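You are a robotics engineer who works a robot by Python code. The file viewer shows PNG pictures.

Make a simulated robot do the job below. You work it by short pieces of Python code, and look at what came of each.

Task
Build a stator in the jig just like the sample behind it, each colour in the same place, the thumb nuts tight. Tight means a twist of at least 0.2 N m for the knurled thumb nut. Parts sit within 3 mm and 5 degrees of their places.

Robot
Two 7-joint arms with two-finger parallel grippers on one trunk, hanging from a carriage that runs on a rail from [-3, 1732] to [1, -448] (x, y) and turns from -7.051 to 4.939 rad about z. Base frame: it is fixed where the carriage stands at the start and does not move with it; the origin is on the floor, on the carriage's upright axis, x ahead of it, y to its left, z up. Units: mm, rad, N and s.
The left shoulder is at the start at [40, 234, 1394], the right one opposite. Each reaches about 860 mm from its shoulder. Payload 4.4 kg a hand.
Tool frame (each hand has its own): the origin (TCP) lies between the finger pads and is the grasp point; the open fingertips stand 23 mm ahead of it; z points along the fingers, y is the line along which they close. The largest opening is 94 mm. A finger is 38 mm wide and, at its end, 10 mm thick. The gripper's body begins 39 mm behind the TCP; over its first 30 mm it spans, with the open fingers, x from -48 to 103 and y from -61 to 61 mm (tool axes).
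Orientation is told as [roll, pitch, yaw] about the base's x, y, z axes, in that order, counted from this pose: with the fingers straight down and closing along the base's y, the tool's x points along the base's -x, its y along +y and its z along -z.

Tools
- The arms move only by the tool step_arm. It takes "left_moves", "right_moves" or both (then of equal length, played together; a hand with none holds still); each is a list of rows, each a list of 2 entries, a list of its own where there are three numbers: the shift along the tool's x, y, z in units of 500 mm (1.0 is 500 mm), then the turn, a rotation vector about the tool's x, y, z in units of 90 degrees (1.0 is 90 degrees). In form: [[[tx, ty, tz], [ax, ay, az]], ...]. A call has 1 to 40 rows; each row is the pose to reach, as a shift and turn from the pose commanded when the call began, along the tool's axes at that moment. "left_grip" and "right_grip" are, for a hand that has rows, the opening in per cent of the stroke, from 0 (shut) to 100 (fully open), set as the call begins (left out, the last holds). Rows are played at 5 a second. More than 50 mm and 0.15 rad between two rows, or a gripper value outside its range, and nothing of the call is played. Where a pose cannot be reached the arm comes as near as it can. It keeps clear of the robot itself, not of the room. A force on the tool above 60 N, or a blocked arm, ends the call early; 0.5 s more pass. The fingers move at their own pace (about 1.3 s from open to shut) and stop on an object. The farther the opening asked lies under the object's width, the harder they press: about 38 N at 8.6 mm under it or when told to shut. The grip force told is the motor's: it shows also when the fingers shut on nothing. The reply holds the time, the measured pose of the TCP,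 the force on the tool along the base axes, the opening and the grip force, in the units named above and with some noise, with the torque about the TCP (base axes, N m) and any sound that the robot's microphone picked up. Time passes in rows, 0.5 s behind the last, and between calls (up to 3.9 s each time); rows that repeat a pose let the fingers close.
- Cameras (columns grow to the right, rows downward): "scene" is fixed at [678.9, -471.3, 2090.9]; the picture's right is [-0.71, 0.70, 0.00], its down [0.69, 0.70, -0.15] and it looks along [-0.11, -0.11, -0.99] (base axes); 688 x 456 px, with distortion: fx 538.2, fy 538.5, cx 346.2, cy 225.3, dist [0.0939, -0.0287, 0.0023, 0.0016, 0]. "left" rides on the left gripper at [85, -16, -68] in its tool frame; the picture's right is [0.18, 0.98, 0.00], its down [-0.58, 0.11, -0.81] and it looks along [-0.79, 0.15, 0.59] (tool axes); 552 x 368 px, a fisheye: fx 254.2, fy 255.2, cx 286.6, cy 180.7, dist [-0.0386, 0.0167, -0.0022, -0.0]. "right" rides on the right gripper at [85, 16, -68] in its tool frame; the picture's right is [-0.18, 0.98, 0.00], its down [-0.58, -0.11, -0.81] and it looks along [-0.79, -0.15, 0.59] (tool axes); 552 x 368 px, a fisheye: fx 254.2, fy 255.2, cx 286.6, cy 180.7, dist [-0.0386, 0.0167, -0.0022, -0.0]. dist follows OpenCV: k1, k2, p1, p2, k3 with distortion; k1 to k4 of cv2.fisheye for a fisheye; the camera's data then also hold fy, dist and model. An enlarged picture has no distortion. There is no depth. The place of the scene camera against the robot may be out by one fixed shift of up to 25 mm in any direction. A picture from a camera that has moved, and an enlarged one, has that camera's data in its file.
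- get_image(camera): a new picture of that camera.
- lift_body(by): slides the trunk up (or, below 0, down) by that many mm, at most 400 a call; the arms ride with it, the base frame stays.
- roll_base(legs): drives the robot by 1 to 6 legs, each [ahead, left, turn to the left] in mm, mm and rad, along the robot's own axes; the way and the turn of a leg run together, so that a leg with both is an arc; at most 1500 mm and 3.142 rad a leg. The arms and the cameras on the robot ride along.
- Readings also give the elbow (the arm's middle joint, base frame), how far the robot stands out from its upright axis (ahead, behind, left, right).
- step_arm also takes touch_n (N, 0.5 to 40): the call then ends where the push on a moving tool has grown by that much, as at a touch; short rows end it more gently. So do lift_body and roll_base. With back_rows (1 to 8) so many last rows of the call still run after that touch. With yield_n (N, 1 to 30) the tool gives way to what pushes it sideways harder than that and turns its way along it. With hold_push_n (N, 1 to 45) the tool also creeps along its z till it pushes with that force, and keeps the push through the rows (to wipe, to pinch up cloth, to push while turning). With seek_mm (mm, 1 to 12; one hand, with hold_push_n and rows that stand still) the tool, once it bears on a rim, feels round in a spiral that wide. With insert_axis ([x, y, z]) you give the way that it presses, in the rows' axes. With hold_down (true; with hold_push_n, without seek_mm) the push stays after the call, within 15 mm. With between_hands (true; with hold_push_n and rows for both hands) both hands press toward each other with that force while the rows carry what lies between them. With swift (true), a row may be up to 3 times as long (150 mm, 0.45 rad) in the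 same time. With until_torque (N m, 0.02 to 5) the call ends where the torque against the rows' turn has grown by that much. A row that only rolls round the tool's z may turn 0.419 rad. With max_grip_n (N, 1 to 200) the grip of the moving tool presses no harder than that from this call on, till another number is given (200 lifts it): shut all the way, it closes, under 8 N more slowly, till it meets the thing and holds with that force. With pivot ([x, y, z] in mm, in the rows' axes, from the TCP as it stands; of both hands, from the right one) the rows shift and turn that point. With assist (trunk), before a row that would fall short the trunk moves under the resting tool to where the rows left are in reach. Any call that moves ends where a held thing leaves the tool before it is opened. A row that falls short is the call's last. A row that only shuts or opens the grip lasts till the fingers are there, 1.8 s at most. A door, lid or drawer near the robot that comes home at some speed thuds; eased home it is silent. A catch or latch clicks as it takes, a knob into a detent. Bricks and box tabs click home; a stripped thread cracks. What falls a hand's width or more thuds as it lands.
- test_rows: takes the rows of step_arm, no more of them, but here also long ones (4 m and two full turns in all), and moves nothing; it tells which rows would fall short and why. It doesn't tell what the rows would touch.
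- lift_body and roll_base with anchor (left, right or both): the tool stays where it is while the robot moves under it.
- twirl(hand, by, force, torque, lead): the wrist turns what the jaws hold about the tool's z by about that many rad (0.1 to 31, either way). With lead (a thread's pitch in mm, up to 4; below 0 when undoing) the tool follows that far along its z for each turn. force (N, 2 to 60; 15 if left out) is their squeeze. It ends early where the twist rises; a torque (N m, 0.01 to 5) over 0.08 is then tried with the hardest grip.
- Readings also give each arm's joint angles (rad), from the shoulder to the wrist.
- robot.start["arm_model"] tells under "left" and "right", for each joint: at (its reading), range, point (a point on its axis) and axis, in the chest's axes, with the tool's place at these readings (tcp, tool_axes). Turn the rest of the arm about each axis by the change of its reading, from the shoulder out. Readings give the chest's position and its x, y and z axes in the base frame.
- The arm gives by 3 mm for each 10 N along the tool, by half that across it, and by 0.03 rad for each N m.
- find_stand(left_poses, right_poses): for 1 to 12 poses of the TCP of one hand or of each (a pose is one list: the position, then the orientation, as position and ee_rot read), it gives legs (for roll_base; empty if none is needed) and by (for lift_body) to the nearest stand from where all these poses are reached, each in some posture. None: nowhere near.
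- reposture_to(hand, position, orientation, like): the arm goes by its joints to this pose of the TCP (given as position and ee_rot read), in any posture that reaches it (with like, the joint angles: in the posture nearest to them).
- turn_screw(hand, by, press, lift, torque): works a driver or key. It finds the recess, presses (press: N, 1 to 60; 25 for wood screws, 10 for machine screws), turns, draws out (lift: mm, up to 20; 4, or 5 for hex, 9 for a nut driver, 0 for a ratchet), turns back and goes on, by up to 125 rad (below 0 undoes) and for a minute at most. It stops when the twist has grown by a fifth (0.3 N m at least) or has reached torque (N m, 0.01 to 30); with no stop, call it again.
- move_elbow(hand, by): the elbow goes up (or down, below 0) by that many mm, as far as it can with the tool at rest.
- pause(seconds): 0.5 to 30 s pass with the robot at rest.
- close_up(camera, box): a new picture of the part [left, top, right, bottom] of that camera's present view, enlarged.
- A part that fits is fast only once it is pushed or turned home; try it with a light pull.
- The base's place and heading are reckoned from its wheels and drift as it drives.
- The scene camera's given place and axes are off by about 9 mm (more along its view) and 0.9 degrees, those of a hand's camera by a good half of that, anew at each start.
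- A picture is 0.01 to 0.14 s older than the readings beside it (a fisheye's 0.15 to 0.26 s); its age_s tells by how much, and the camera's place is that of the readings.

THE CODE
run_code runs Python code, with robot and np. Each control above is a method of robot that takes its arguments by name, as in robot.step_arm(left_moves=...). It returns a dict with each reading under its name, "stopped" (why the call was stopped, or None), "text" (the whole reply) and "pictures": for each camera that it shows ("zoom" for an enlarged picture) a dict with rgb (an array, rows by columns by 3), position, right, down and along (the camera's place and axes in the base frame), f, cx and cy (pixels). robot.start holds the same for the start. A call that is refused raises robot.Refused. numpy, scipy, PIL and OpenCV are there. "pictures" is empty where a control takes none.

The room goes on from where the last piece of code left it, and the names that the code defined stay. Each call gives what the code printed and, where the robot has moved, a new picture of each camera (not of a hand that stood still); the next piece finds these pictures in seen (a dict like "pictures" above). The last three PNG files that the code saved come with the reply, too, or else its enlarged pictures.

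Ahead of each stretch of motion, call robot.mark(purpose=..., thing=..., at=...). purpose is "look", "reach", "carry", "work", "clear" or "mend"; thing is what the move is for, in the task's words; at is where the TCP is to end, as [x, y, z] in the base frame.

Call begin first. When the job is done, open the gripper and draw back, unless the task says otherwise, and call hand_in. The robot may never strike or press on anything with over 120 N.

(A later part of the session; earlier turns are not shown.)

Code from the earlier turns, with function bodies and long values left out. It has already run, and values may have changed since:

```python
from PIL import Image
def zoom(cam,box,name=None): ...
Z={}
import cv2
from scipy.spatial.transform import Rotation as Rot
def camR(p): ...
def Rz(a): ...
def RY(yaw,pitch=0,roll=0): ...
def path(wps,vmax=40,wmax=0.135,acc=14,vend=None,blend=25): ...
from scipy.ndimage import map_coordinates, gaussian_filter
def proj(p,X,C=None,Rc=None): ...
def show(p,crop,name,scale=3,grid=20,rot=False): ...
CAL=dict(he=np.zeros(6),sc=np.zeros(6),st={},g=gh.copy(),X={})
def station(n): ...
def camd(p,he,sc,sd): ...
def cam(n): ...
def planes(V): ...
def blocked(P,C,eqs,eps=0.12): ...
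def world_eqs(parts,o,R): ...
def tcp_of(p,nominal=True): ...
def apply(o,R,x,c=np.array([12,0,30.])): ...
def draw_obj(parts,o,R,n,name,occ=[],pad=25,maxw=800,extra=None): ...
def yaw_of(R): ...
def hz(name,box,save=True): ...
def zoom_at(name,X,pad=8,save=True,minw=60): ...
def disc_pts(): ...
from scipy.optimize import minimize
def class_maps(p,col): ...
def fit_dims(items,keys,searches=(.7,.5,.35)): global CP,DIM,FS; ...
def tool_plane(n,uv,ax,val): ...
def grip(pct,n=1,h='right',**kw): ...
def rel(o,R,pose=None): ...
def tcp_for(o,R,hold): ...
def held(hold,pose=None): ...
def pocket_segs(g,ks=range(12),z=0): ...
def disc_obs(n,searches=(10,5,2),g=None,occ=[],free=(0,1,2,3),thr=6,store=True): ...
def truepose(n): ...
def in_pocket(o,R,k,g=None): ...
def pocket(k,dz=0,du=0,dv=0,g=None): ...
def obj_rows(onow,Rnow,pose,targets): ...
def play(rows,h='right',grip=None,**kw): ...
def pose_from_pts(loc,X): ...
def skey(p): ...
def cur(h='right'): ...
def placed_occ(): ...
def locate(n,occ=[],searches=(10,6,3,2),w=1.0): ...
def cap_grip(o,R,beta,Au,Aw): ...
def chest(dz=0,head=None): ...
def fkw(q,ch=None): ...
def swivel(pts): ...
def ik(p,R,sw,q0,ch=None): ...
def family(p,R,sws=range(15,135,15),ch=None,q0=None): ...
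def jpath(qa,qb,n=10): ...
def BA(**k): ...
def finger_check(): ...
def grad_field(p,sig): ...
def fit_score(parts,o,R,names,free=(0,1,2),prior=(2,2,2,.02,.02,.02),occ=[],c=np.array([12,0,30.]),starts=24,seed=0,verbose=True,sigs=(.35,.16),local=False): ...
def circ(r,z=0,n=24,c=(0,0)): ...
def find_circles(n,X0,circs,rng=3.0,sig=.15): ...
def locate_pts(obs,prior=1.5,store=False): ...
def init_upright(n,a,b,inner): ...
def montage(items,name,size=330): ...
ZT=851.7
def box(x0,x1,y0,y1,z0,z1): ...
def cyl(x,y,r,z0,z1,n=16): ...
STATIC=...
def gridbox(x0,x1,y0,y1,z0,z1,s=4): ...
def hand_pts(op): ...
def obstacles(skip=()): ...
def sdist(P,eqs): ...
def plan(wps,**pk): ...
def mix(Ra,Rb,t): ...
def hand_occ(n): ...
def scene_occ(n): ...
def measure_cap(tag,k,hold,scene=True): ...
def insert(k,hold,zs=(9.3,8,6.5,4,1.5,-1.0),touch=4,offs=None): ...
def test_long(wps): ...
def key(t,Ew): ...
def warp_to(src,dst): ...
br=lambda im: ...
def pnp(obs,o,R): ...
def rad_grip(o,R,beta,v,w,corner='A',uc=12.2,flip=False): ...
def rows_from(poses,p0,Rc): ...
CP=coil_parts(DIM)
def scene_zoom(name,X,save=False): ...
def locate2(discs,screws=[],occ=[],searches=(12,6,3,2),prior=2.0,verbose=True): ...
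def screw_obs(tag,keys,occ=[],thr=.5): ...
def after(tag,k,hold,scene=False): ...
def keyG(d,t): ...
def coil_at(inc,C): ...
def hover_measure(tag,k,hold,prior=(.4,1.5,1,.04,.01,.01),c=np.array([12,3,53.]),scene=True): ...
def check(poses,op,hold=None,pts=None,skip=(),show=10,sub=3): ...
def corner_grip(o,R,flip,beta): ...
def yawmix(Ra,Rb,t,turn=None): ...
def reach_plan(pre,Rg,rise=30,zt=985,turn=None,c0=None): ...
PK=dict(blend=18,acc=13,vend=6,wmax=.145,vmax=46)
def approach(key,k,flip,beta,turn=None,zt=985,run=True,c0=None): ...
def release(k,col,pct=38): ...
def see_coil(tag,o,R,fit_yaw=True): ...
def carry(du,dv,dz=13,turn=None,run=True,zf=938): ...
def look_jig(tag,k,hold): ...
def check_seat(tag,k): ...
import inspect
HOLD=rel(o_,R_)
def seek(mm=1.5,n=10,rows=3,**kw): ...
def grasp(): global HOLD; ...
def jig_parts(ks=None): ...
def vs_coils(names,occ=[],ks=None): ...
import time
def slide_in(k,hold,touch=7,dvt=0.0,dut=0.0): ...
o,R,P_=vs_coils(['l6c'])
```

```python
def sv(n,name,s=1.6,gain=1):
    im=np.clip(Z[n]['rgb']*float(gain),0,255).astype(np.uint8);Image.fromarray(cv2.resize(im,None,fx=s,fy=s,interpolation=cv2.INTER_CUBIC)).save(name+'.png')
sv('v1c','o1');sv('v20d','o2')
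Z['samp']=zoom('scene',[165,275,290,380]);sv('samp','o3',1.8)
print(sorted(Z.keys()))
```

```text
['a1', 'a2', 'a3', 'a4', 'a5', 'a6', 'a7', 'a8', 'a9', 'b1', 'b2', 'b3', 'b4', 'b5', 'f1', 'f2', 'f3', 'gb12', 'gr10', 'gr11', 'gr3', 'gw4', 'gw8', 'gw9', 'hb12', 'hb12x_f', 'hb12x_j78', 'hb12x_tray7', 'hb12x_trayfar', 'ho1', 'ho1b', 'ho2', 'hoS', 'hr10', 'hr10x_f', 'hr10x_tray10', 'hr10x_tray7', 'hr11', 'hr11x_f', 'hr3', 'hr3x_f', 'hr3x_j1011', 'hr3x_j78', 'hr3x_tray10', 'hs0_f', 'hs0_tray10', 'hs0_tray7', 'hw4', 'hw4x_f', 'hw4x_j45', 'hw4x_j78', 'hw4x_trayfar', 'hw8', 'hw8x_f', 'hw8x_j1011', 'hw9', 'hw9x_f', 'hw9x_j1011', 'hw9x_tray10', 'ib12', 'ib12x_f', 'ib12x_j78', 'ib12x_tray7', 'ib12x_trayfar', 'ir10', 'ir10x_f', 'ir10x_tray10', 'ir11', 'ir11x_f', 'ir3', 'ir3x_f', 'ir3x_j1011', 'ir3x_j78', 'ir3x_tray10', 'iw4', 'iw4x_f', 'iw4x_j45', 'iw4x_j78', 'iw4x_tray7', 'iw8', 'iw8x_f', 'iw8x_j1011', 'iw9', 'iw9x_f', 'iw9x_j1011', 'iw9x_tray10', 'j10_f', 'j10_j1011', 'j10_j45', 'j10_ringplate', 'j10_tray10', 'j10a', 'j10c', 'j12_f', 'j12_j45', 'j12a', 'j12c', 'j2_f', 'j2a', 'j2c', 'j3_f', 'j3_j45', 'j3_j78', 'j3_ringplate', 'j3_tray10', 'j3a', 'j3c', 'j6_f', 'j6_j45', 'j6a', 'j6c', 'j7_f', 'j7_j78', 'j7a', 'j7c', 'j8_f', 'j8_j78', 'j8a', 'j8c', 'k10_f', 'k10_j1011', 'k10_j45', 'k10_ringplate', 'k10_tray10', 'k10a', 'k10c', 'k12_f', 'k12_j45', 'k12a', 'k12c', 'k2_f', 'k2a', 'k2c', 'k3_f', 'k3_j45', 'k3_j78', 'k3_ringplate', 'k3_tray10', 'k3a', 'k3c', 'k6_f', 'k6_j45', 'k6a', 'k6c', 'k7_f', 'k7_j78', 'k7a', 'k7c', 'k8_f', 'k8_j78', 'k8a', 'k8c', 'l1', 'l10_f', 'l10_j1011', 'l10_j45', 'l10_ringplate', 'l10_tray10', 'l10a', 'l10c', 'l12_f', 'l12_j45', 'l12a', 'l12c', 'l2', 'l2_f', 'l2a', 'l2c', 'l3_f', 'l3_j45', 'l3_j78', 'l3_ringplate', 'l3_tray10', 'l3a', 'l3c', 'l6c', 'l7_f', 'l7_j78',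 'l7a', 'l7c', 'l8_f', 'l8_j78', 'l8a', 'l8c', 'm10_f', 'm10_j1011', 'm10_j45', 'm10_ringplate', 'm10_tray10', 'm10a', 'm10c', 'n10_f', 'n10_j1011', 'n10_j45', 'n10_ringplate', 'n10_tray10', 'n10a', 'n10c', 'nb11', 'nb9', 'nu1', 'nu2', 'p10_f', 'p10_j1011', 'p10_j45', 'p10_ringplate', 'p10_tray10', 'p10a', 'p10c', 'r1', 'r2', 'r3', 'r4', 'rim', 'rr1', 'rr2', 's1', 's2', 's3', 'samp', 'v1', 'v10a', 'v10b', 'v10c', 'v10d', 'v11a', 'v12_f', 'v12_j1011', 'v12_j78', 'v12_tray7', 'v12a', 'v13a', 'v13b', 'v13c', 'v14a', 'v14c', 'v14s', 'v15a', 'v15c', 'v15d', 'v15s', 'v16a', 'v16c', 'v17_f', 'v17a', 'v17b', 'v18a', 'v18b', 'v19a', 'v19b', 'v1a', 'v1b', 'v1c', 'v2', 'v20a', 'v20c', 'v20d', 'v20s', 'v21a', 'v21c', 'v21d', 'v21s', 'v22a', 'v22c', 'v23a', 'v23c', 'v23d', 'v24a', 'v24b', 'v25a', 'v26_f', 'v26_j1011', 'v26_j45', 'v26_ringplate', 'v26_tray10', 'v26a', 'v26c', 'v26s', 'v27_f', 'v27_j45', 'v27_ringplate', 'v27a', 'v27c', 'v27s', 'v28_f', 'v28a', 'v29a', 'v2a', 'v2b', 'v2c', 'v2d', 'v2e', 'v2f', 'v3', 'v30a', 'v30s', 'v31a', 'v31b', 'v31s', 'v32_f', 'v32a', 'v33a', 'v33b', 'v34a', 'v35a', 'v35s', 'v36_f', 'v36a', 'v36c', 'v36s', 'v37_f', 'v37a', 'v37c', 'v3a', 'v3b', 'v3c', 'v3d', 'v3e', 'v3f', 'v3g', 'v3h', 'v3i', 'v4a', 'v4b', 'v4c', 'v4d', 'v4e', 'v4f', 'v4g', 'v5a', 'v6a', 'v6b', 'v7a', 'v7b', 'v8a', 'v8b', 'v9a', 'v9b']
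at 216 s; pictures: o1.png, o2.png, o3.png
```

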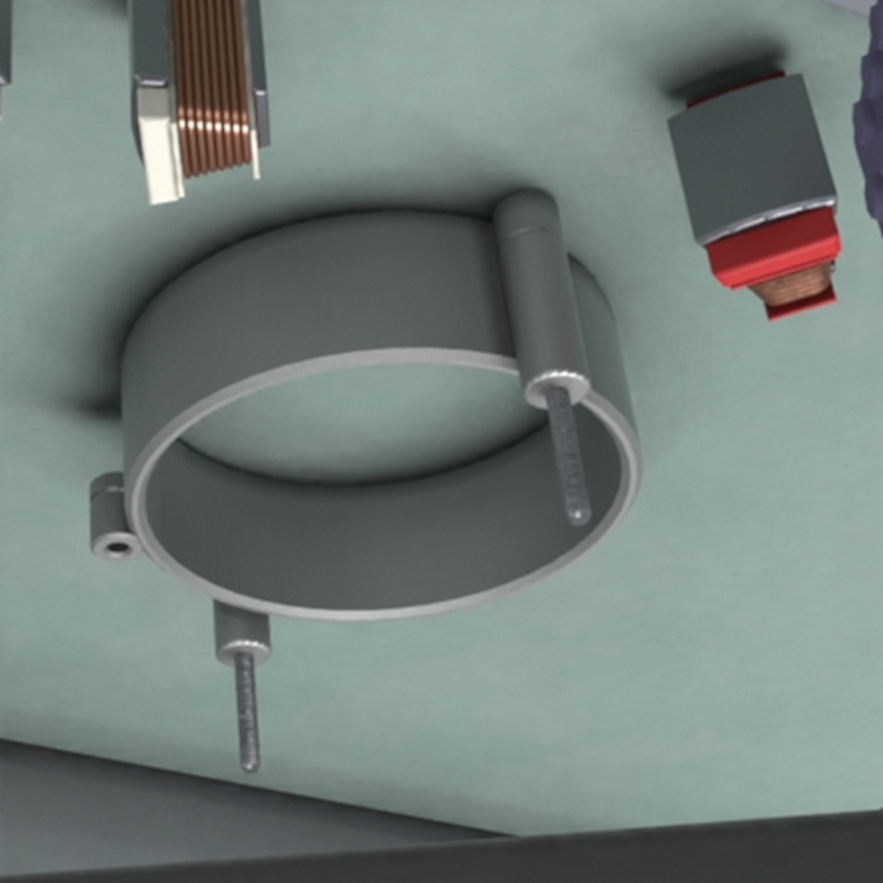

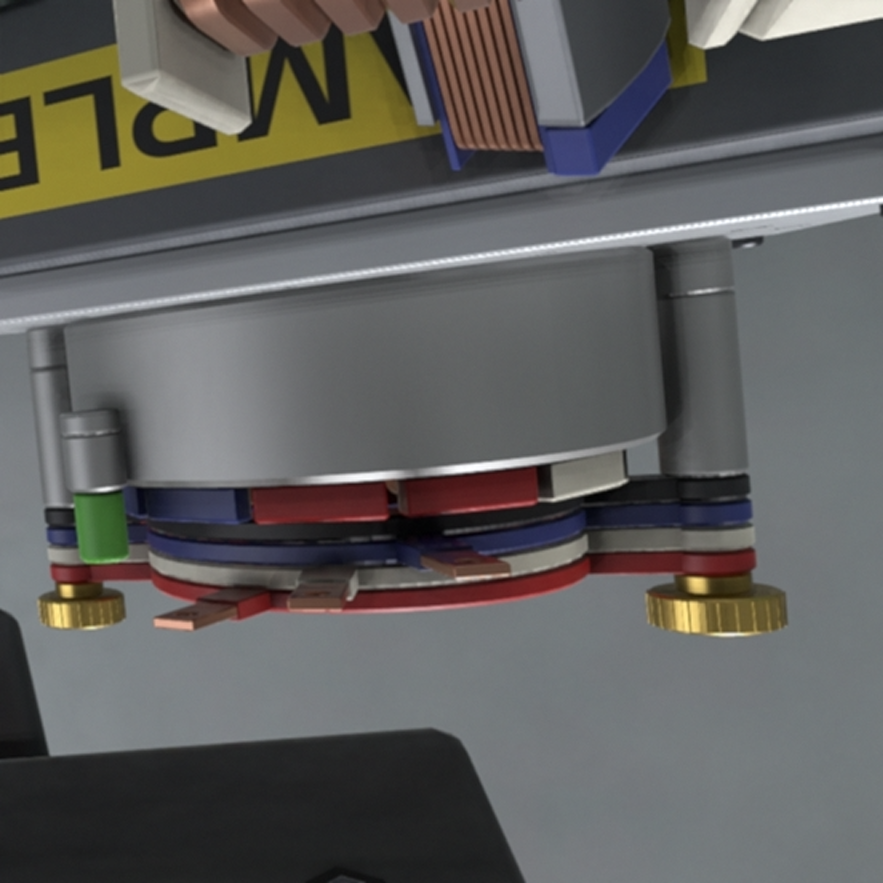

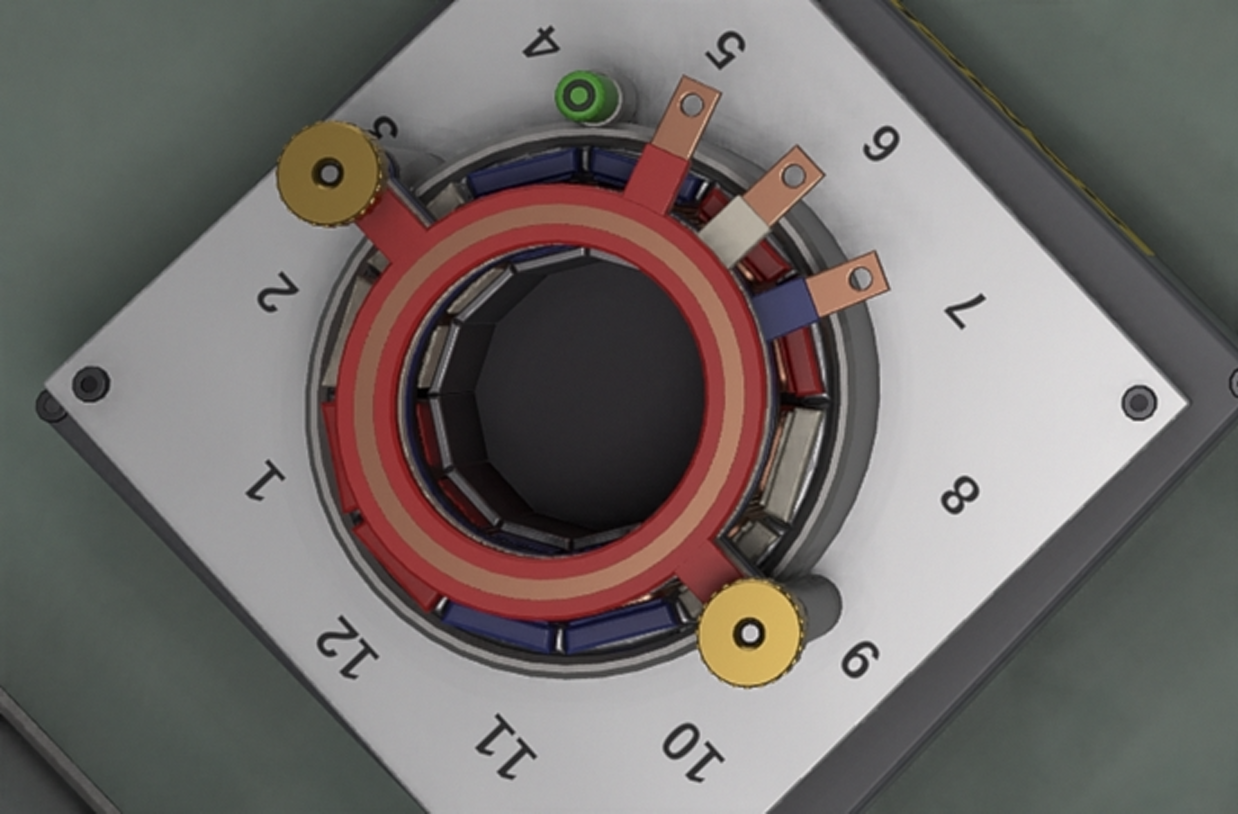

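```python
print(PK); print({k:(np.round(v.min(0)),np.round(v.max(0))) for k,v in STATIC.items()})
```

```text
{'blend': 18, 'acc': 13, 'vend': 6, 'wmax': 0.145, 'vmax': 46}
{'table': (array([  340., -1300.,   800.]), array([1100.,    0.,  852.])), 'plate': (array([ 391., -717.,  850.]), array([ 611., -497.,  863.])), 'disc': (array([ 437., -671.,  860.]), array([ 565., -543.,  871.])), 'pin3': (array([ 498., -688.,  860.]), array([ 504., -682.,  875.])), 'pin9': (array([ 498., -532.,  860.]), array([ 504., -526.,  875.])), 'trayrim': (array([ 390., -446.,  850.]), array([ 591., -206.,  861.])), 'tray': (array([ 410., -426.,  850.]), array([ 571., -226.,  869.])), 'stand': (array([ 731., -727.,  850.]), array([ 971., -486.,  910.])), 'sampleplate': (array([ 741., -716.,  900.]), array([ 962., -495.,  922.])), 'sample': (array([ 763., -694.,  920.]), array([ 939., -518., 1020.])), 'housing': (array([ 699., -393.,  850.]), array([ 839., -253.,  903.])), 'stud1': (array([ 683., -327.,  850.]), array([ 697., -313.,  947.])), 'stud2': (array([ 839., -332.,  850.]), array([ 853., -318.,  947.])), 'bluering': (array([ 389., -930.,  850.]), array([ 565., -754.,  873.])), 'redring': (array([ 580., -782.,  850.]), array([ 700., -662.,  875.]))}
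at 216 s; pictures: none, as the robot has not moved
```

```python
def circ3(c,r,z,n=90,a0=0,a1=360):
    a=np.radians(np.linspace(a0,a1,n,endpoint=(a1-a0<360)));return np.c_[c[0]+r*np.cos(a),c[1]+r*np.sin(a),np.full(n,z,float)]
def ov(n,X,name,s=1.6,X2=None,gain=1.0):
    p=cam(n);q=dict(p);q['rgb']=np.clip(p['rgb']*gain,0,255).astype(np.uint8)
    im=cv2.resize(q['rgb'],None,fx=s,fy=s,interpolation=cv2.INTER_CUBIC)
    for XX,col in((X,(0,255,0)),(X2,(255,0,255))):
        if XX is None or not len(XX): continue
        XX=XX[(XX-p['position'])@camR(p)[:,2]>5]
        for u in proj(p,XX):
            if np.all(np.abs(u)<5000): cv2.circle(im,(int(round(((u[0]+.5)*s-.5)*16)),int(round(((u[1]+.5)*s-.5)*16))),14,col,-1,cv2.LINE_AA,4)
    Image.fromarray(im).save(name+'.png')
HM=dict(Ro=69.,Ri=64.6,H=48.,rb=8.,hb=58.,hs=94.3,rs=3.,D=78.,Dl=77.,rl=7.5,l0=26.,l1=46.5)
def hou_lines(m):
    L=[circ3((0,0),m['Ro'],m['H']),circ3((0,0),m['Ri'],m['H']),circ3((0,0),m['Ro'],0),circ3((0,0),m['Ri'],0)]
    for s in(1,-1): L+=[circ3((s*m['D'],0),m['rb'],m['hb'],24),circ3((s*m['D'],0),m['rb'],0,24),circ3((s*m['D'],0),2,m['hs'],10),circ3((s*m['D'],0),3,m['hb'],12)]
    c=m['Dl']*np.array([1,-1])/2**.5;L+=[circ3(c,m['rl'],m['l1'],24),circ3(c,m['rl'],m['l0'],24)]
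    return np.vstack(L)
ho=np.array([768.7,-323.3,ZT]);hR=Rz(np.arctan2(-325.84+320.71,846.63-690.72))
for n,o in(('ho1','o1'),('v1c','o2'),('a4','o3')): ov(n,hou_lines(HM)@hR.T+ho,o,1.7,gain=1.2)
```

```text
at 216 s; pictures: o1.png, o2.png, o3.png
```

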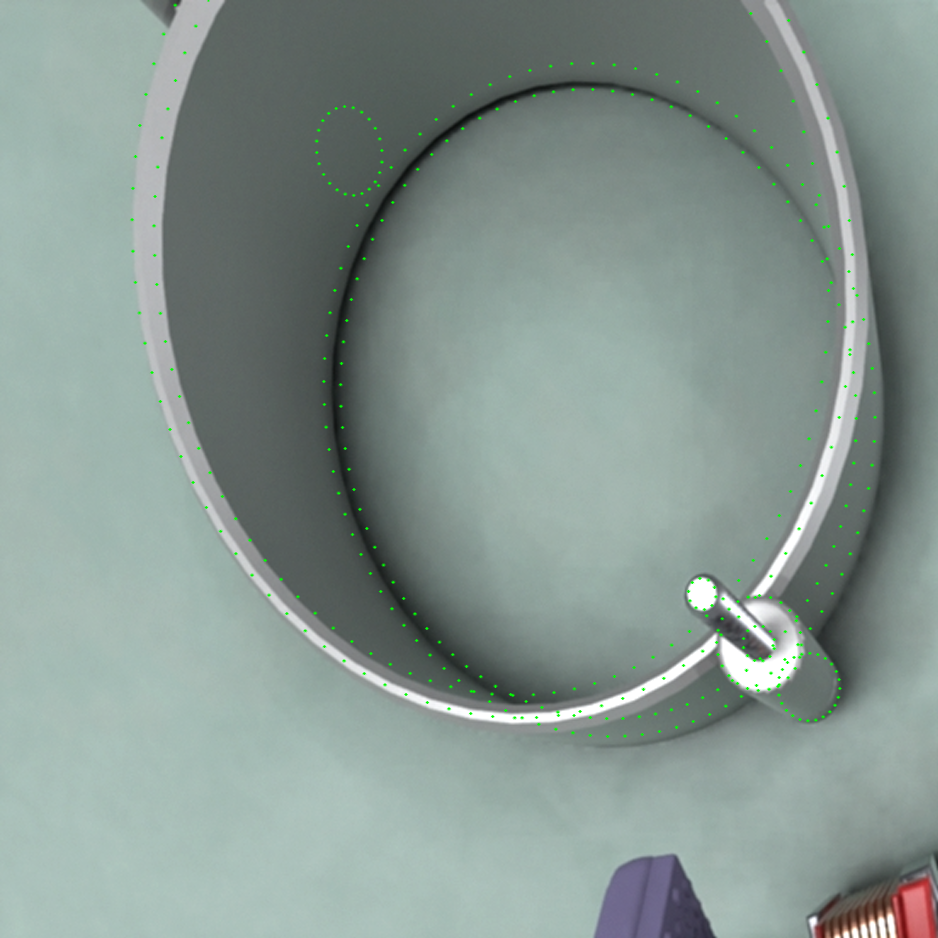

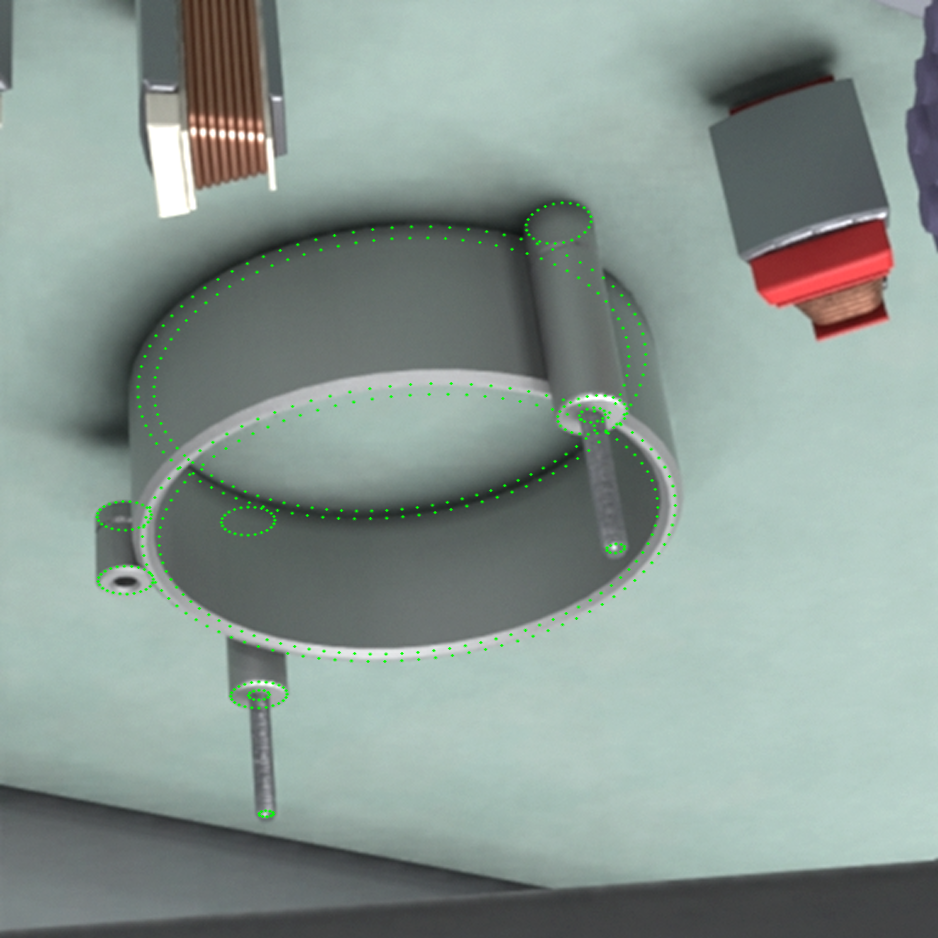

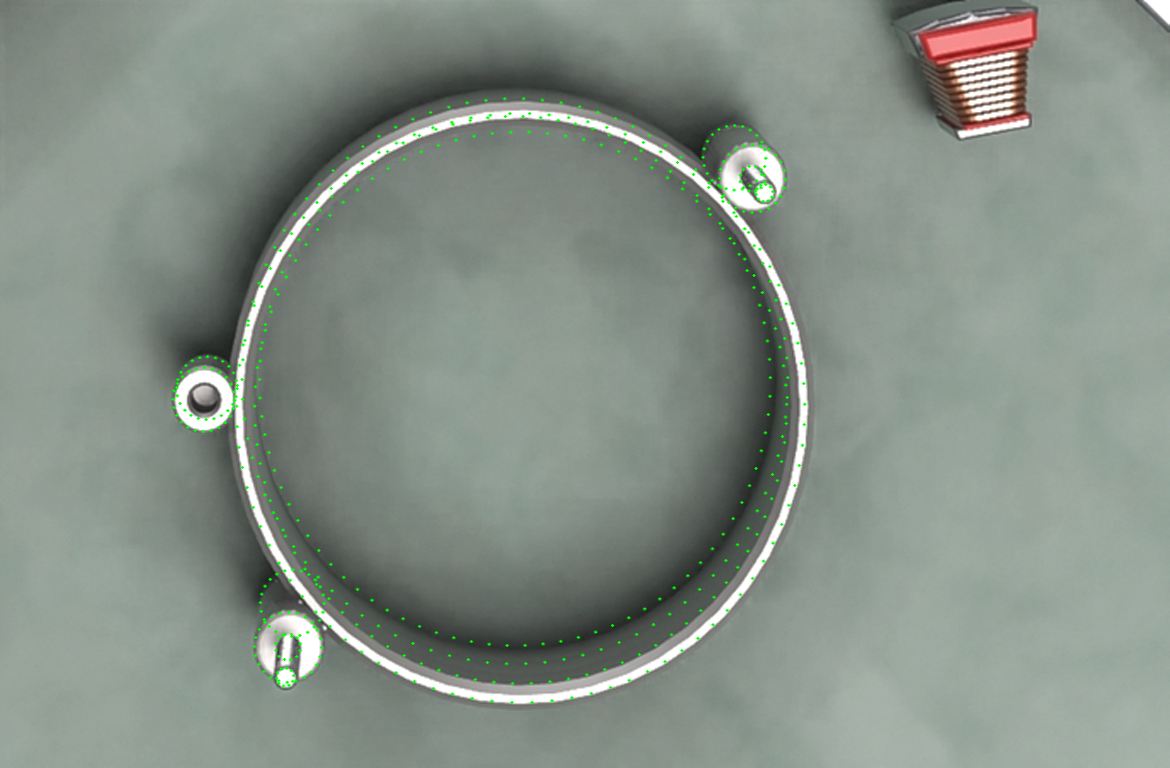

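```python
from matplotlib.path import Path as MPath
```

```text
Traceback (most recent call last):
  File "code144", line 1, in <module>
    from matplotlib.path import Path as MPath
ModuleNotFoundError: No module named 'matplotlib'
at 216 s; pictures: none, as the robot has not moved
```

```python
def b_inside(b,P,eps):
    if b[0]=='rev':
        q=np.c_[np.hypot(P[:,0]-b[1][0],P[:,1]-b[1][1]),P[:,2]];V=np.array(b[2],float);ok=np.ones(len(P),bool)
    else:
        q=P[:,:2];V=np.array(b[1],float);ok=(P[:,2]>b[2]+eps)&(P[:,2]<b[3]-eps)
    c=V.mean(0)
    for a,e in zip(V,np.roll(V,-1,0)):
        if b[0]=='rev' and a[0]==0 and e[0]==0: continue
        n=np.array([e[1]-a[1],a[0]-e[0]]);L=np.linalg.norm(n)
        if L<1e-9: continue
        n/=L
        if (c-a)@n>0: n=-n
        ok&=(q-a)@n<-eps
    return ok
def b_bounds(b):
    if b[0]=='rev': V=np.array(b[2]);r=V[:,0].max();return np.array([b[1][0]-r,b[1][1]-r,V[:,1].min()]),np.array([b[1][0]+r,b[1][1]+r,V[:,1].max()])
    V=np.array(b[1]);return np.r_[V.min(0),b[2]],np.r_[V.max(0),b[3]]
def b_hidden(bodies,P,C,eps=.1):
    D=C-P;D/=np.linalg.norm(D,axis=1)[:,None];hid=np.zeros(len(P),bool)
    for b in bodies:
        if b[0]=='line': continue
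        lo,hi=b_bounds(b)
        with np.errstate(divide='ignore',invalid='ignore'): a=(lo-P)/D;e=(hi-P)/D
        t0=np.maximum(np.nanmax(np.minimum(a,e),1),0);t1=np.nanmin(np.maximum(a,e),1);i=np.where((t1>t0)&~hid)[0]
        if not len(i): continue
        n=int(min(160,max(8,(t1[i]-t0[i]).max()/.6)));t=t0[i,None]+(t1-t0)[i,None]*np.linspace(0,1,n);t=np.c_[t,np.tile([0,.3,.6,1,1.5,2.2],(len(i),1))]
        hid[i]|=b_inside(b,(P[i,None]+D[i,None]*t[...,None]).reshape(-1,3),eps).reshape(len(i),-1).any(1)
    return hid
def b_edges(bodies,C,lay=None,step=1.6):
    P=[];T=[];out=[];it=iter(lay) if lay else None
    def N(n):
        n=next(it) if it else n;out.append(n);return n
    def seg(a,e):
        L=np.linalg.norm(e-a);n=N(int(L**.85/step*1.3) if L>1.8 else 0)
        if n: s=(np.arange(n)+.5)/n;P.append(a+s[:,None]*(e-a));T.append(np.tile((e-a)/L,(n,1)))
    for b in bodies:
        if b[0] in('rev','line'):
            c=np.array(b[1],float);V=b[2]
            for r,z in V:
                n=N(int((2*np.pi*r)**.85/step*1.6) if r>0 else 0)
                if n: a=np.arange(n)*2*np.pi/n;P.append(np.c_[c[0]+r*np.cos(a),c[1]+r*np.sin(a),np.full(n,z)]);T.append(np.c_[-np.sin(a),np.cos(a),np.zeros(n)])
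            if b[0]=='line': continue
            d=C[:2]-c;D=np.linalg.norm(d);az=np.arctan2(d[1],d[0]);rm=max(r for r,z in V)
            for (r0,z0),(r1,z1) in zip(V,V[1:]+V[:1]):
                if N(int(abs(z1-z0)>1.8 and min(r0,r1)>rm*.97 and D>rm*1.05)):
                    for s in(1,-1):
                        a=az+s*np.arccos(min(1,r0/D));e=np.array([np.cos(a),np.sin(a)]);seg(np.r_[c+r0*e,z0],np.r_[c+r1*e,z1])
        else:
            V=np.array(b[1],float)
            for a,e in zip(V,np.roll(V,-1,0)):
                seg(np.r_[a,b[2]],np.r_[e,b[2]]);seg(np.r_[a,b[3]],np.r_[e,b[3]]);seg(np.r_[a,b[2]],np.r_[a,b[3]])
    return np.vstack(P),np.vstack(T),out
def m_visible(B,o,R,n,occ=[],others=[]):
    p=cam(n);Rc=camR(p);C=R.T@(p['position']-o);P,T,lay=b_edges(B,C);Pw=P@R.T+o;u=proj(p,Pw);H,W=p['rgb'].shape[:2]
    vis=(u[:,0]>4)&(u[:,0]<W-5)&(u[:,1]>4)&(u[:,1]<H-5)&((Pw-p['position'])@Rc[:,2]>10);i=np.where(vis)[0]
    vis[i]=~b_hidden(B,P[i],C)&~blocked(Pw[i],p['position'],list(occ)+hand_occ(n)+body_occ(n),eps=-.3)
    for B2,o2,R2 in others:
        i=np.where(vis)[0]
        if len(i): vis[i]=~b_hidden(B2,(Pw[i]-o2)@R2,R2.T@(p['position']-o2),eps=.05)
    return p,C,P,T,lay,Pw,u,vis
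def body_occ(n):
    if Z[n]['position'][2]>2000: return []
    p0,Rt=tcp_of(camd(Z[n],np.zeros(6),None,CAL['st'].get(station(n))));V=np.array([[x,y,z] for x in(-24,24) for y in(-62,62) for z in(-120,-37)],float);return [planes(V@Rt.T+p0)]
GF={}
def m_fit(fn,m,o,R,names,pose=(1.5,1.5,0,0,0,.01),shape={},occ=[],others=[],sigs=(.6,.3,.16),starts=4,outer=1,c=np.zeros(3),local=False,verbose=True,cams=0,seed=0,wreg=.002):
    pr=np.array(pose,float);free=np.where(pr>0)[0];keys=list(shape);sg=np.r_[pr[free],[shape[k] for k in keys],[cams]*(3*len(names) if cams else 0)];nf=len(free);nk=len(keys);o0,R0,m0=o,R,dict(m)
    def unpack(y):
        v=y*sg;x=np.zeros(6);x[free]=v[:nf]
        if local: x=np.r_[R0@x[:3],R0@x[3:]]
        mm=dict(m0);mm.update({k:m0[k]+d for k,d in zip(keys,v[nf:nf+nk])});return apply(o0,R0,x,c),mm,x,(v[nf+nk:].reshape(-1,3) if cams else np.zeros((len(names),3)))
    y=np.zeros(len(sg));rng=np.random.default_rng(seed)
    for it in range(outer):
        (o,R),m,_,dc=unpack(y);B=fn(m);data=[]
        for j,n in enumerate(names):
            p,C,P,T,lay,Pw,u,vis=m_visible(B,o+dc[j],R,n,occ,others);Rc=camR(p)
            if vis.sum()<5: print('not seen in',n);continue
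            px=np.linalg.norm(proj(p,Pw+Rc[:,0])-u,axis=1);pxmm=np.median(px[vis]);t=proj(p,Pw+T@R.T*.5)-u;ln=np.linalg.norm(t,axis=1);vis&=ln>px*.1;t/=ln[:,None]+1e-9;nn=np.c_[-t[:,1],t[:,0]][vis];u=u[vis]
            dd=u[:,None]-u[None];near=(np.abs((dd*nn[:,None]).sum(2))<.4*pxmm)&(np.linalg.norm(dd,axis=2)<1.6*pxmm);wt=1/near.sum(1)**.7;F=[]
            for s in sigs:
                k=(n,id(Z[n]),round(max(.8,s*pxmm),1))
                if k not in GF:
                    if len(GF)>60: GF.clear()
                    GF[k]=grad_field(p,k[2])
                F.append(GF[k])
            data.append((j,Rc,p,C,lay,vis,P[vis],nn,wt/wt.sum(),F))
        def f(y,l,parts=False):
            (oo,RR),mm,_,dc=unpack(y);t=[];B=fn(mm) if nk else None
            for j,Rc,p,C,lay,vis,Pv,nn,wt,F in data:
                if nk: Pv=b_edges(B,C,lay)[0][vis]
                u=proj(p,Pv@RR.T+oo+dc[j],Rc=Rc);a,b,cc=[map_coordinates(q,[u[:,1],u[:,0]],order=1,mode='nearest') for q in F[l]]
                g=np.sqrt(np.maximum(a*nn[:,0]**2+2*b*nn[:,0]*nn[:,1]+cc*nn[:,1]**2,0));t.append((wt*g/(g+5)).sum())
            return np.round(t,3) if parts else -np.mean(t)+wreg*(y**2).sum()
        cand=[y]
        if it==0 and starts>1:
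            Y=np.zeros((starts*60,len(sg)));Y[:,:nf]=rng.normal(size=(len(Y),nf))*.8;sc=np.array([f(a,0) for a in Y]);cand+=list(Y[np.argsort(sc)[:starts-1]])
        res=[]
        for a in cand:
            for l in range(len(sigs)) if it==0 else range(max(0,len(sigs)-2),len(sigs)):
                s=minimize(f,a,args=(l,),method='L-BFGS-B',options=dict(eps=.02*sigs[l]/.3,maxiter=25));a=s.x
            res.append((s.fun,a))
        res.sort(key=lambda a:a[0]);y=res[0][1]
    (o,R),m,x,dc=unpack(y)
    if verbose: print('score',[round(-float(a),3) for a,_ in res[:4]],f(y,-1,True),'moved',x[:3],np.degrees(x[3:]),'o',o,'rpy',np.degrees(Rot.from_matrix(R).as_euler('xyz')),{k:round(float(m[k]),2) for k in keys},dc.round(2).tolist() if cams else '')
    m_fit.dc=dc;return o,R,m
def m_draw(B,o,R,n,name,s=1.6,occ=[],others=[],gain=1.15,X2=None):
    p,C,P,T,lay,Pw,u,vis=m_visible(B,o,R,n,occ,others);ov(n,Pw[vis],name,s,X2=X2,gain=gain)
def hou(m):
    Ro,Ri,H,ci,co=m['Ro'],m['Ri'],m['H'],m['ci'],m['co'];B=[('rev',(0,0),[(Ri,0),(Ro,0),(Ro,H-co),(Ro-co,H),(Ri+ci,H),(Ri,H-ci)])]
    for s in(1,-1):
        B+=[('rev',(s*m['D'],0),[(0,0),(m['rb'],0),(m['rb'],m['hb']-.6),(m['rb']-.6,m['hb']),(0,m['hb'])]),('rev',(s*m['D'],0),[(0,m['hb']),(3,m['hb']),(3,m['hs']-1),(2,m['hs']),(0,m['hs'])])]
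    c=m['Dl']*np.array([1,-1])/2**.5;B+=[('rev',tuple(c),[(m['rh'],m['l0']),(m['rl'],m['l0']),(m['rl'],m['l1']),(m['rh'],m['l1'])])]
    return B
HM=dict(Ro=70.5,Ri=66.,H=46.5,ci=1.2,co=1.,rb=8.,hb=58.,hs=94.5,D=78.,Dl=77.5,rl=7.5,rh=4.,l0=24.,l1=46.5)
t0=time.time()
ho,hR,HM=m_fit(hou,HM,ho,hR,['ho1','v1c','a4','ho1b'],pose=(1,1,0,0,0,.005),shape={k:1. for k in HM if k not in('D',)},starts=1,outer=2,cams=.5,wreg=.001);print(time.time()-t0)
for j,(n,o) in enumerate((('ho1','o1'),('v1c','o2'),('a4','o3'))): m_draw(hou(HM),ho+m_fit.dc[j],hR,n,o,1.7)
```

```text
score [0.552] [0.51 0.46 0.64 0.64] moved [-0.64 -0.29  0.  ] [0.  0.  0.1] o [ 768.06 -323.59  851.7 ] rpy [ 0.    0.   -1.78] {'Ro': 70.72, 'Ri': 66.81, 'H': 44.84, 'ci': 0.03, 'co': 2.0, 'rb': 8.04, 'hb': 58.83, 'hs': 95.0, 'Dl': 77.13, 'rl': 7.42, 'rh': 3.87, 'l0': 24.07, 'l1': 46.65} [[0.05, 0.34, 0.03], [-0.09, -0.18, -0.24], [0.23, -0.46, 0.02], [0.13, 0.42, 0.11]]
54.43489956855774
at 216 s; pictures: o1.png, o2.png, o3.png
```

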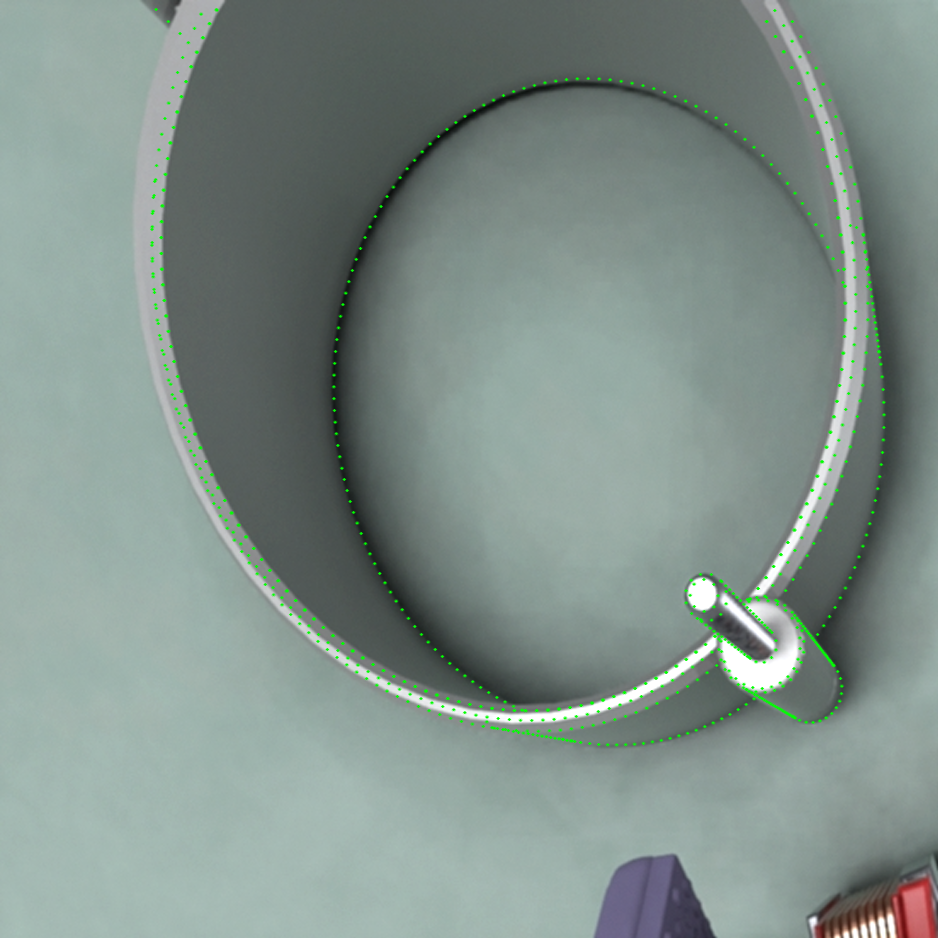

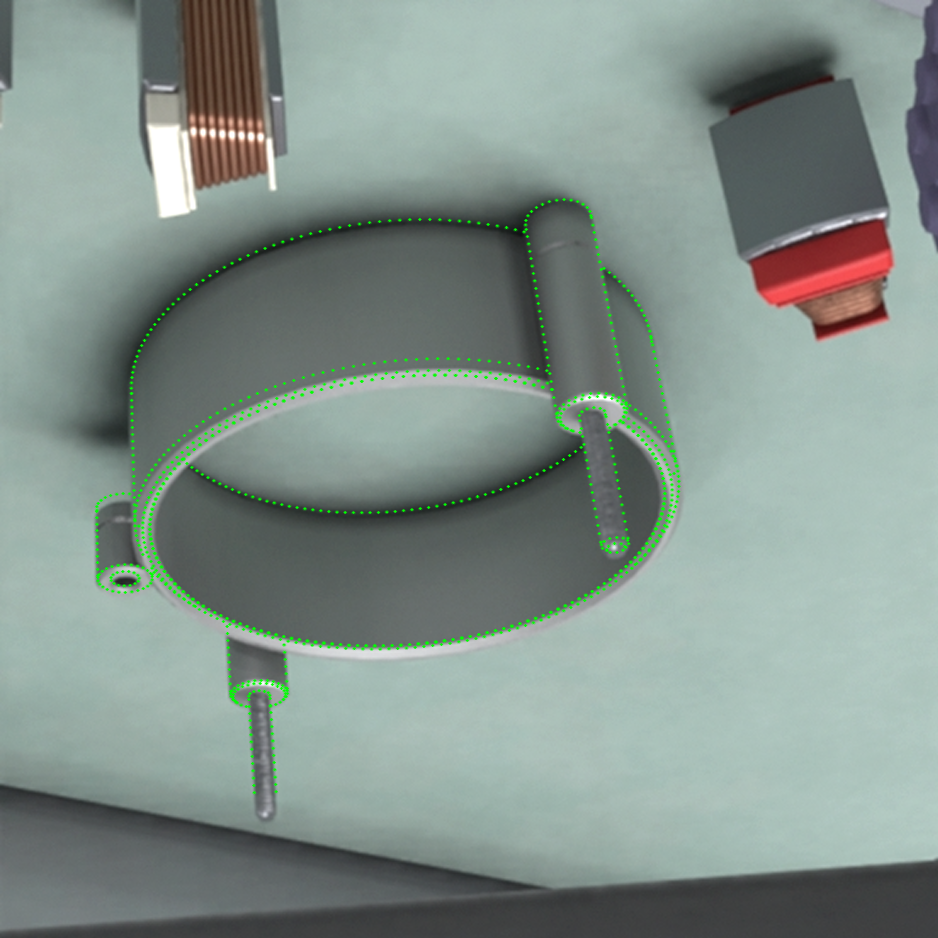

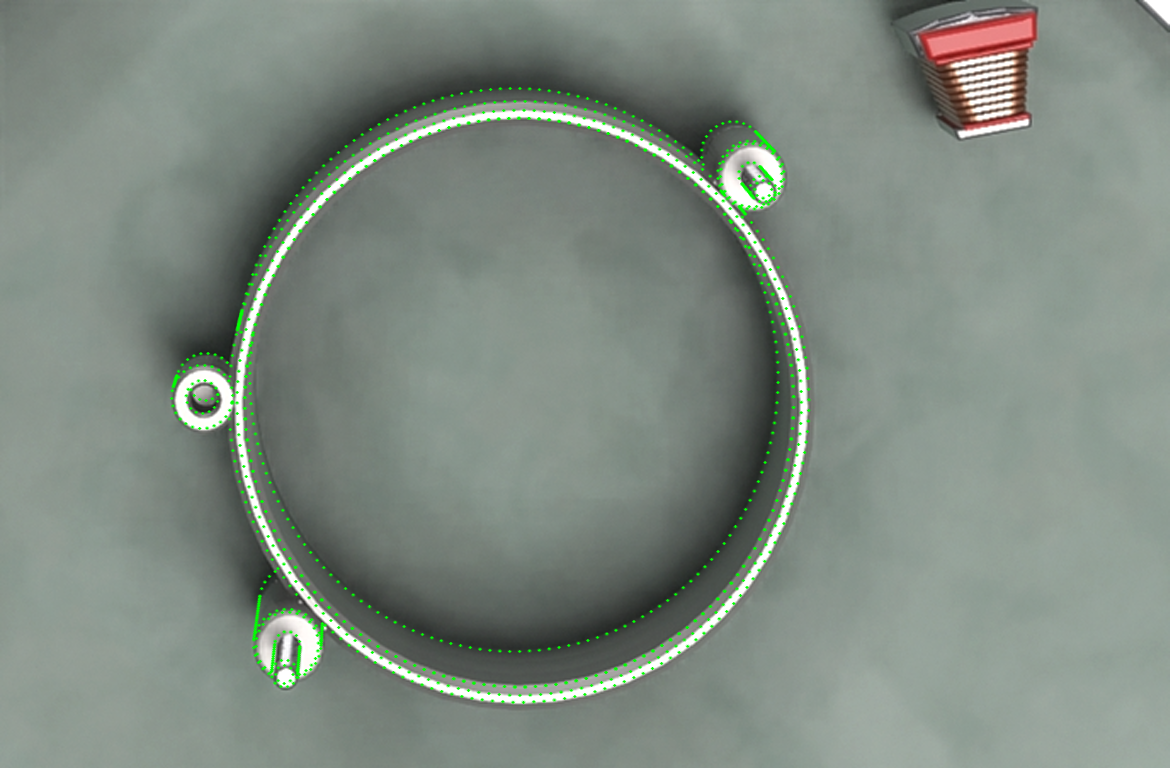

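```python
def hou(m):
    Ro,Ri,H,ci,co=m['Ro'],m['Ri'],m['H'],m['ci'],m['co'];B=[('rev',(0,0),[(Ri,m['cb']),(Ri+m['cb'],0),(Ro,0),(Ro,H-co),(Ro-co,H),(Ri+ci,H),(Ri,H-ci)])];rs=m['rs']
    for s in(1,-1):
        B+=[('rev',(s*m['D'],0),[(0,0),(m['rb'],0),(m['rb'],m['hb']-.6),(m['rb']-.6,m['hb']),(0,m['hb'])]),('rev',(s*m['D'],0),[(0,m['hb']),(rs,m['hb']),(rs,m['hs']-m['cs']),(m['rt'],m['hs']),(0,m['hs'])])]
    c=m['Dl']*np.array([1,-1])/2**.5;B+=[('rev',tuple(c),[(m['rh'],m['l0']),(m['rl'],m['l0']),(m['rl'],m['l1']),(m['rh'],m['l1'])])]
    return B
HM.update(Ri=65.3,Ro=70.8,H=47.,ci=1.8,co=1.6,cb=1.2,rs=2.7,rt=1.7,cs=1.3,l0=25.)
ho,hR,HM=m_fit(hou,HM,ho,hR,['ho1','v1c','a4','ho1b'],pose=(.6,.6,0,0,0,.005),shape={k:.4 for k in HM if k not in('D','rh','l1','Dl','rl','rb')},starts=1,outer=1,cams=.4,wreg=.001,sigs=(.3,.16))
for j,n in enumerate(('ho1','v1c','a4','ho1b')):
    if n!='a4': m_draw(hou(HM),ho+m_fit.dc[j],hR,n,'o%d'%j,1.7)
```

```text
score [0.564] [0.56 0.5  0.65 0.58] moved [0.23 0.43 0.  ] [0.   0.   0.01] o [ 768.29 -323.16  851.7 ] rpy [ 0.    0.   -1.77] {'Ro': 71.25, 'Ri': 65.66, 'H': 47.37, 'ci': 1.9, 'co': 1.9, 'hb': 58.63, 'hs': 95.03, 'l0': 25.03, 'cb': 1.38, 'rs': 2.66, 'rt': 1.91, 'cs': 1.39} [[-0.01, 0.26, 0.09], [0.19, -0.25, 0.17], [0.12, -0.13, 0.05], [-0.12, 0.37, 0.0]]
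at 216 s; pictures: o0.png, o1.png, o3.png
```

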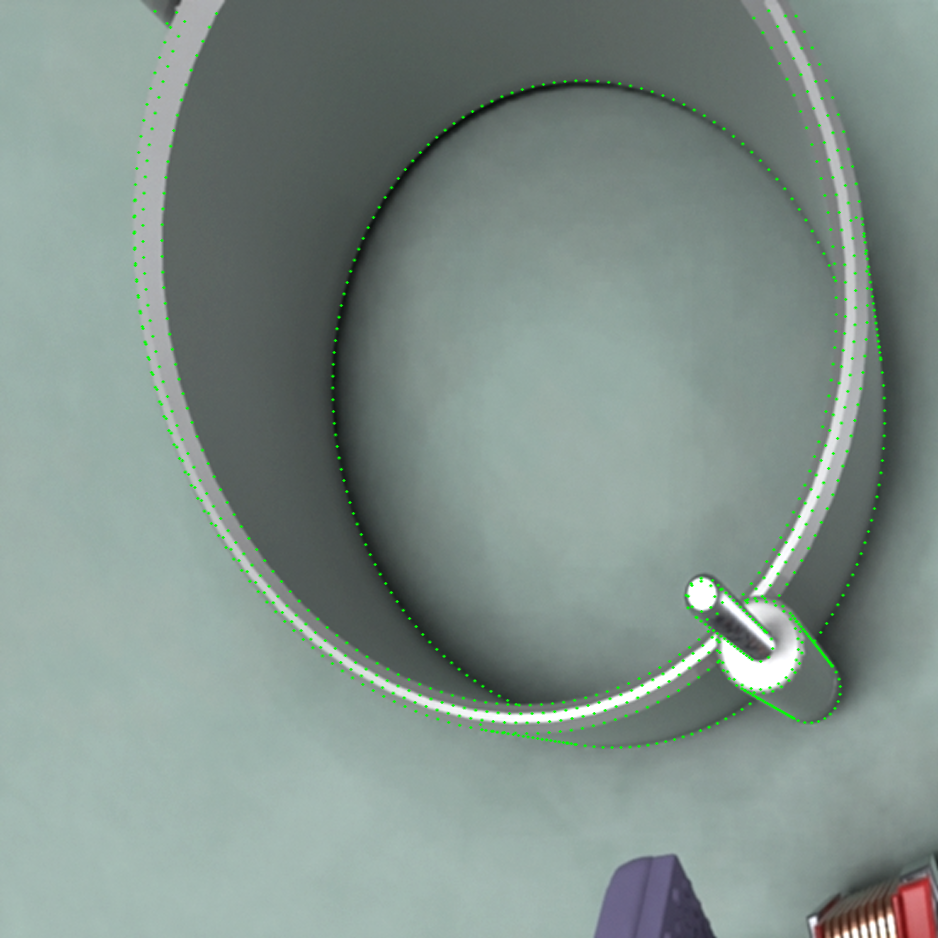

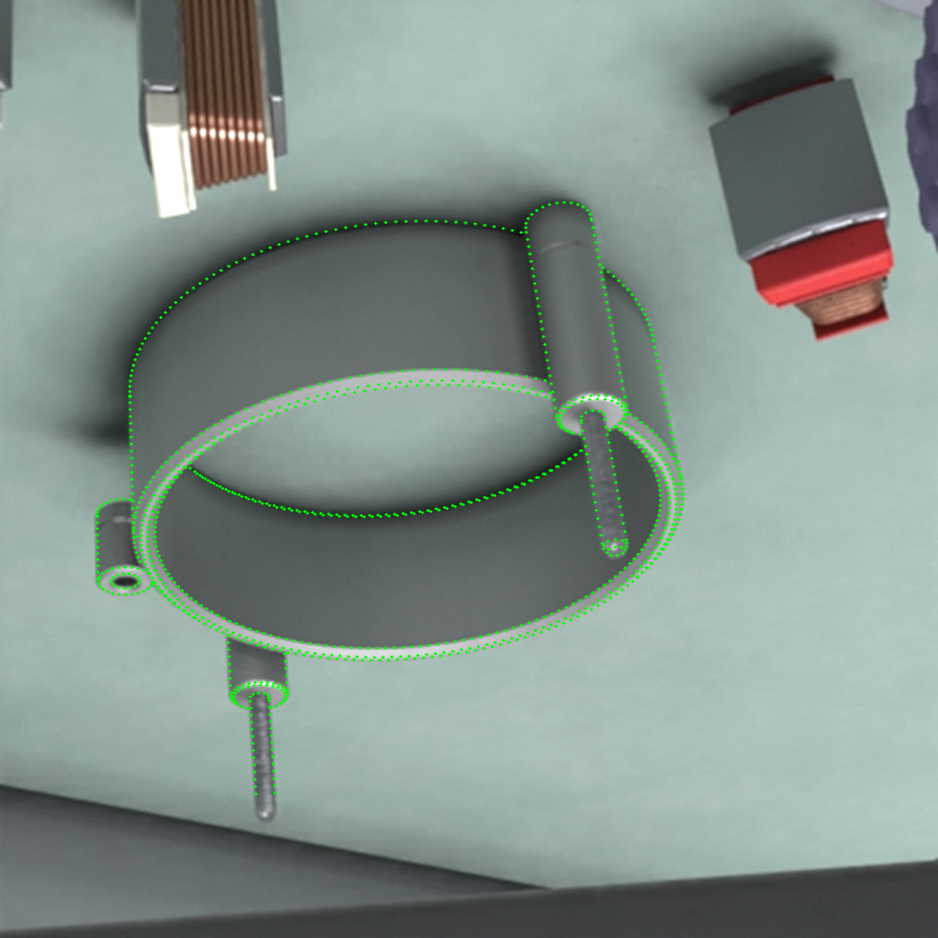

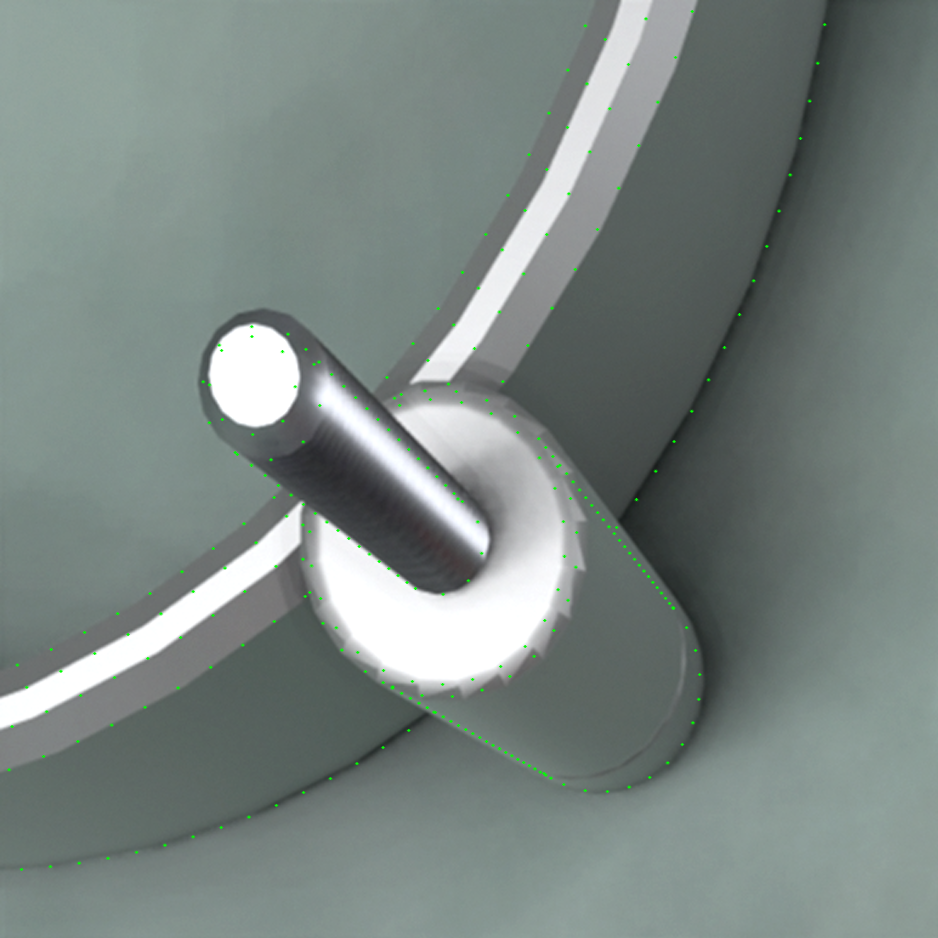

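```python
def surf(B,step=4):
    P=[]
    for b in B:
        if b[0]=='rev':
            V=np.array(b[2],float)
            for a,e in zip(V,np.roll(V,-1,0)):
                for t in np.linspace(0,1,max(1,int(np.linalg.norm(e-a)/step)),endpoint=False):
                    r,z=a+(e-a)*t;P.append(circ3(b[1],r,z,max(1,int(2*np.pi*r/step)+(5 if r>0 else 0))))
        elif b[0]=='box':
            V=np.array(b[1],float)
            for a,e in zip(V,np.roll(V,-1,0)):
                q=np.linspace(a,e,max(2,int(np.linalg.norm(e-a)/step)+1));P+=[np.c_[q,np.full(len(q),z)] for z in b[2:4]]
    return np.vstack(P)
HB=hou(HM);HP=surf(HB,6);print(len(HP))
g=CAL['g'];JO=np.array([g[0],g[1],g[2]-8.0]);HR_T=Rz(g[3]-np.pi/2)
HZ=81.2
def hou_grip(o,R): return o+R@[-78,0,HZ],RY(np.arctan2(R[1,0],R[0,0])+np.pi/2)
pg,Rg=hou_grip(ho,hR);pre=pg+[0,0,42];Hh=rel(ho,hR,(pg,Rg));pA,RA=tcp_for(JO,HR_T,Hh);print(pg,yaw_of(Rg),pA,yaw_of(RA),Hh[0])
c0=cur();wp=reach_plan(pre,Rg,zt=1000);poses=[c0]+path([c0]+wp,**PK);check(poses[1:],33)
check([(pre,Rg),(pg,Rg)],30,skip=('stud1',))
test_long(wp+[(pg,Rg),(pg+[0,0,85],Rg),((pg+pA)/2+[0,0,80],yawmix(Rg,RA,.5)),(pA+[0,0,70],RA),(pA,RA)])
```

```text
1943
[ 690.32 -320.74  932.9 ] [ 0.    0.   88.23] [ 501.03 -528.75  944.26] [0.   0.   0.04] [  0.  -78.   81.2]
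clear: {'finger/P6': '4.9@0.0', 'finger/P7': '6.7@0.0', 'finger/P5': '8.6@0.0', 'finger/stud1': '9.0@12.7'} of 13
clear: {'finger/housing': '9.0@1.0'} of 1
every row is in reach
at 216 s; pictures: scene
```

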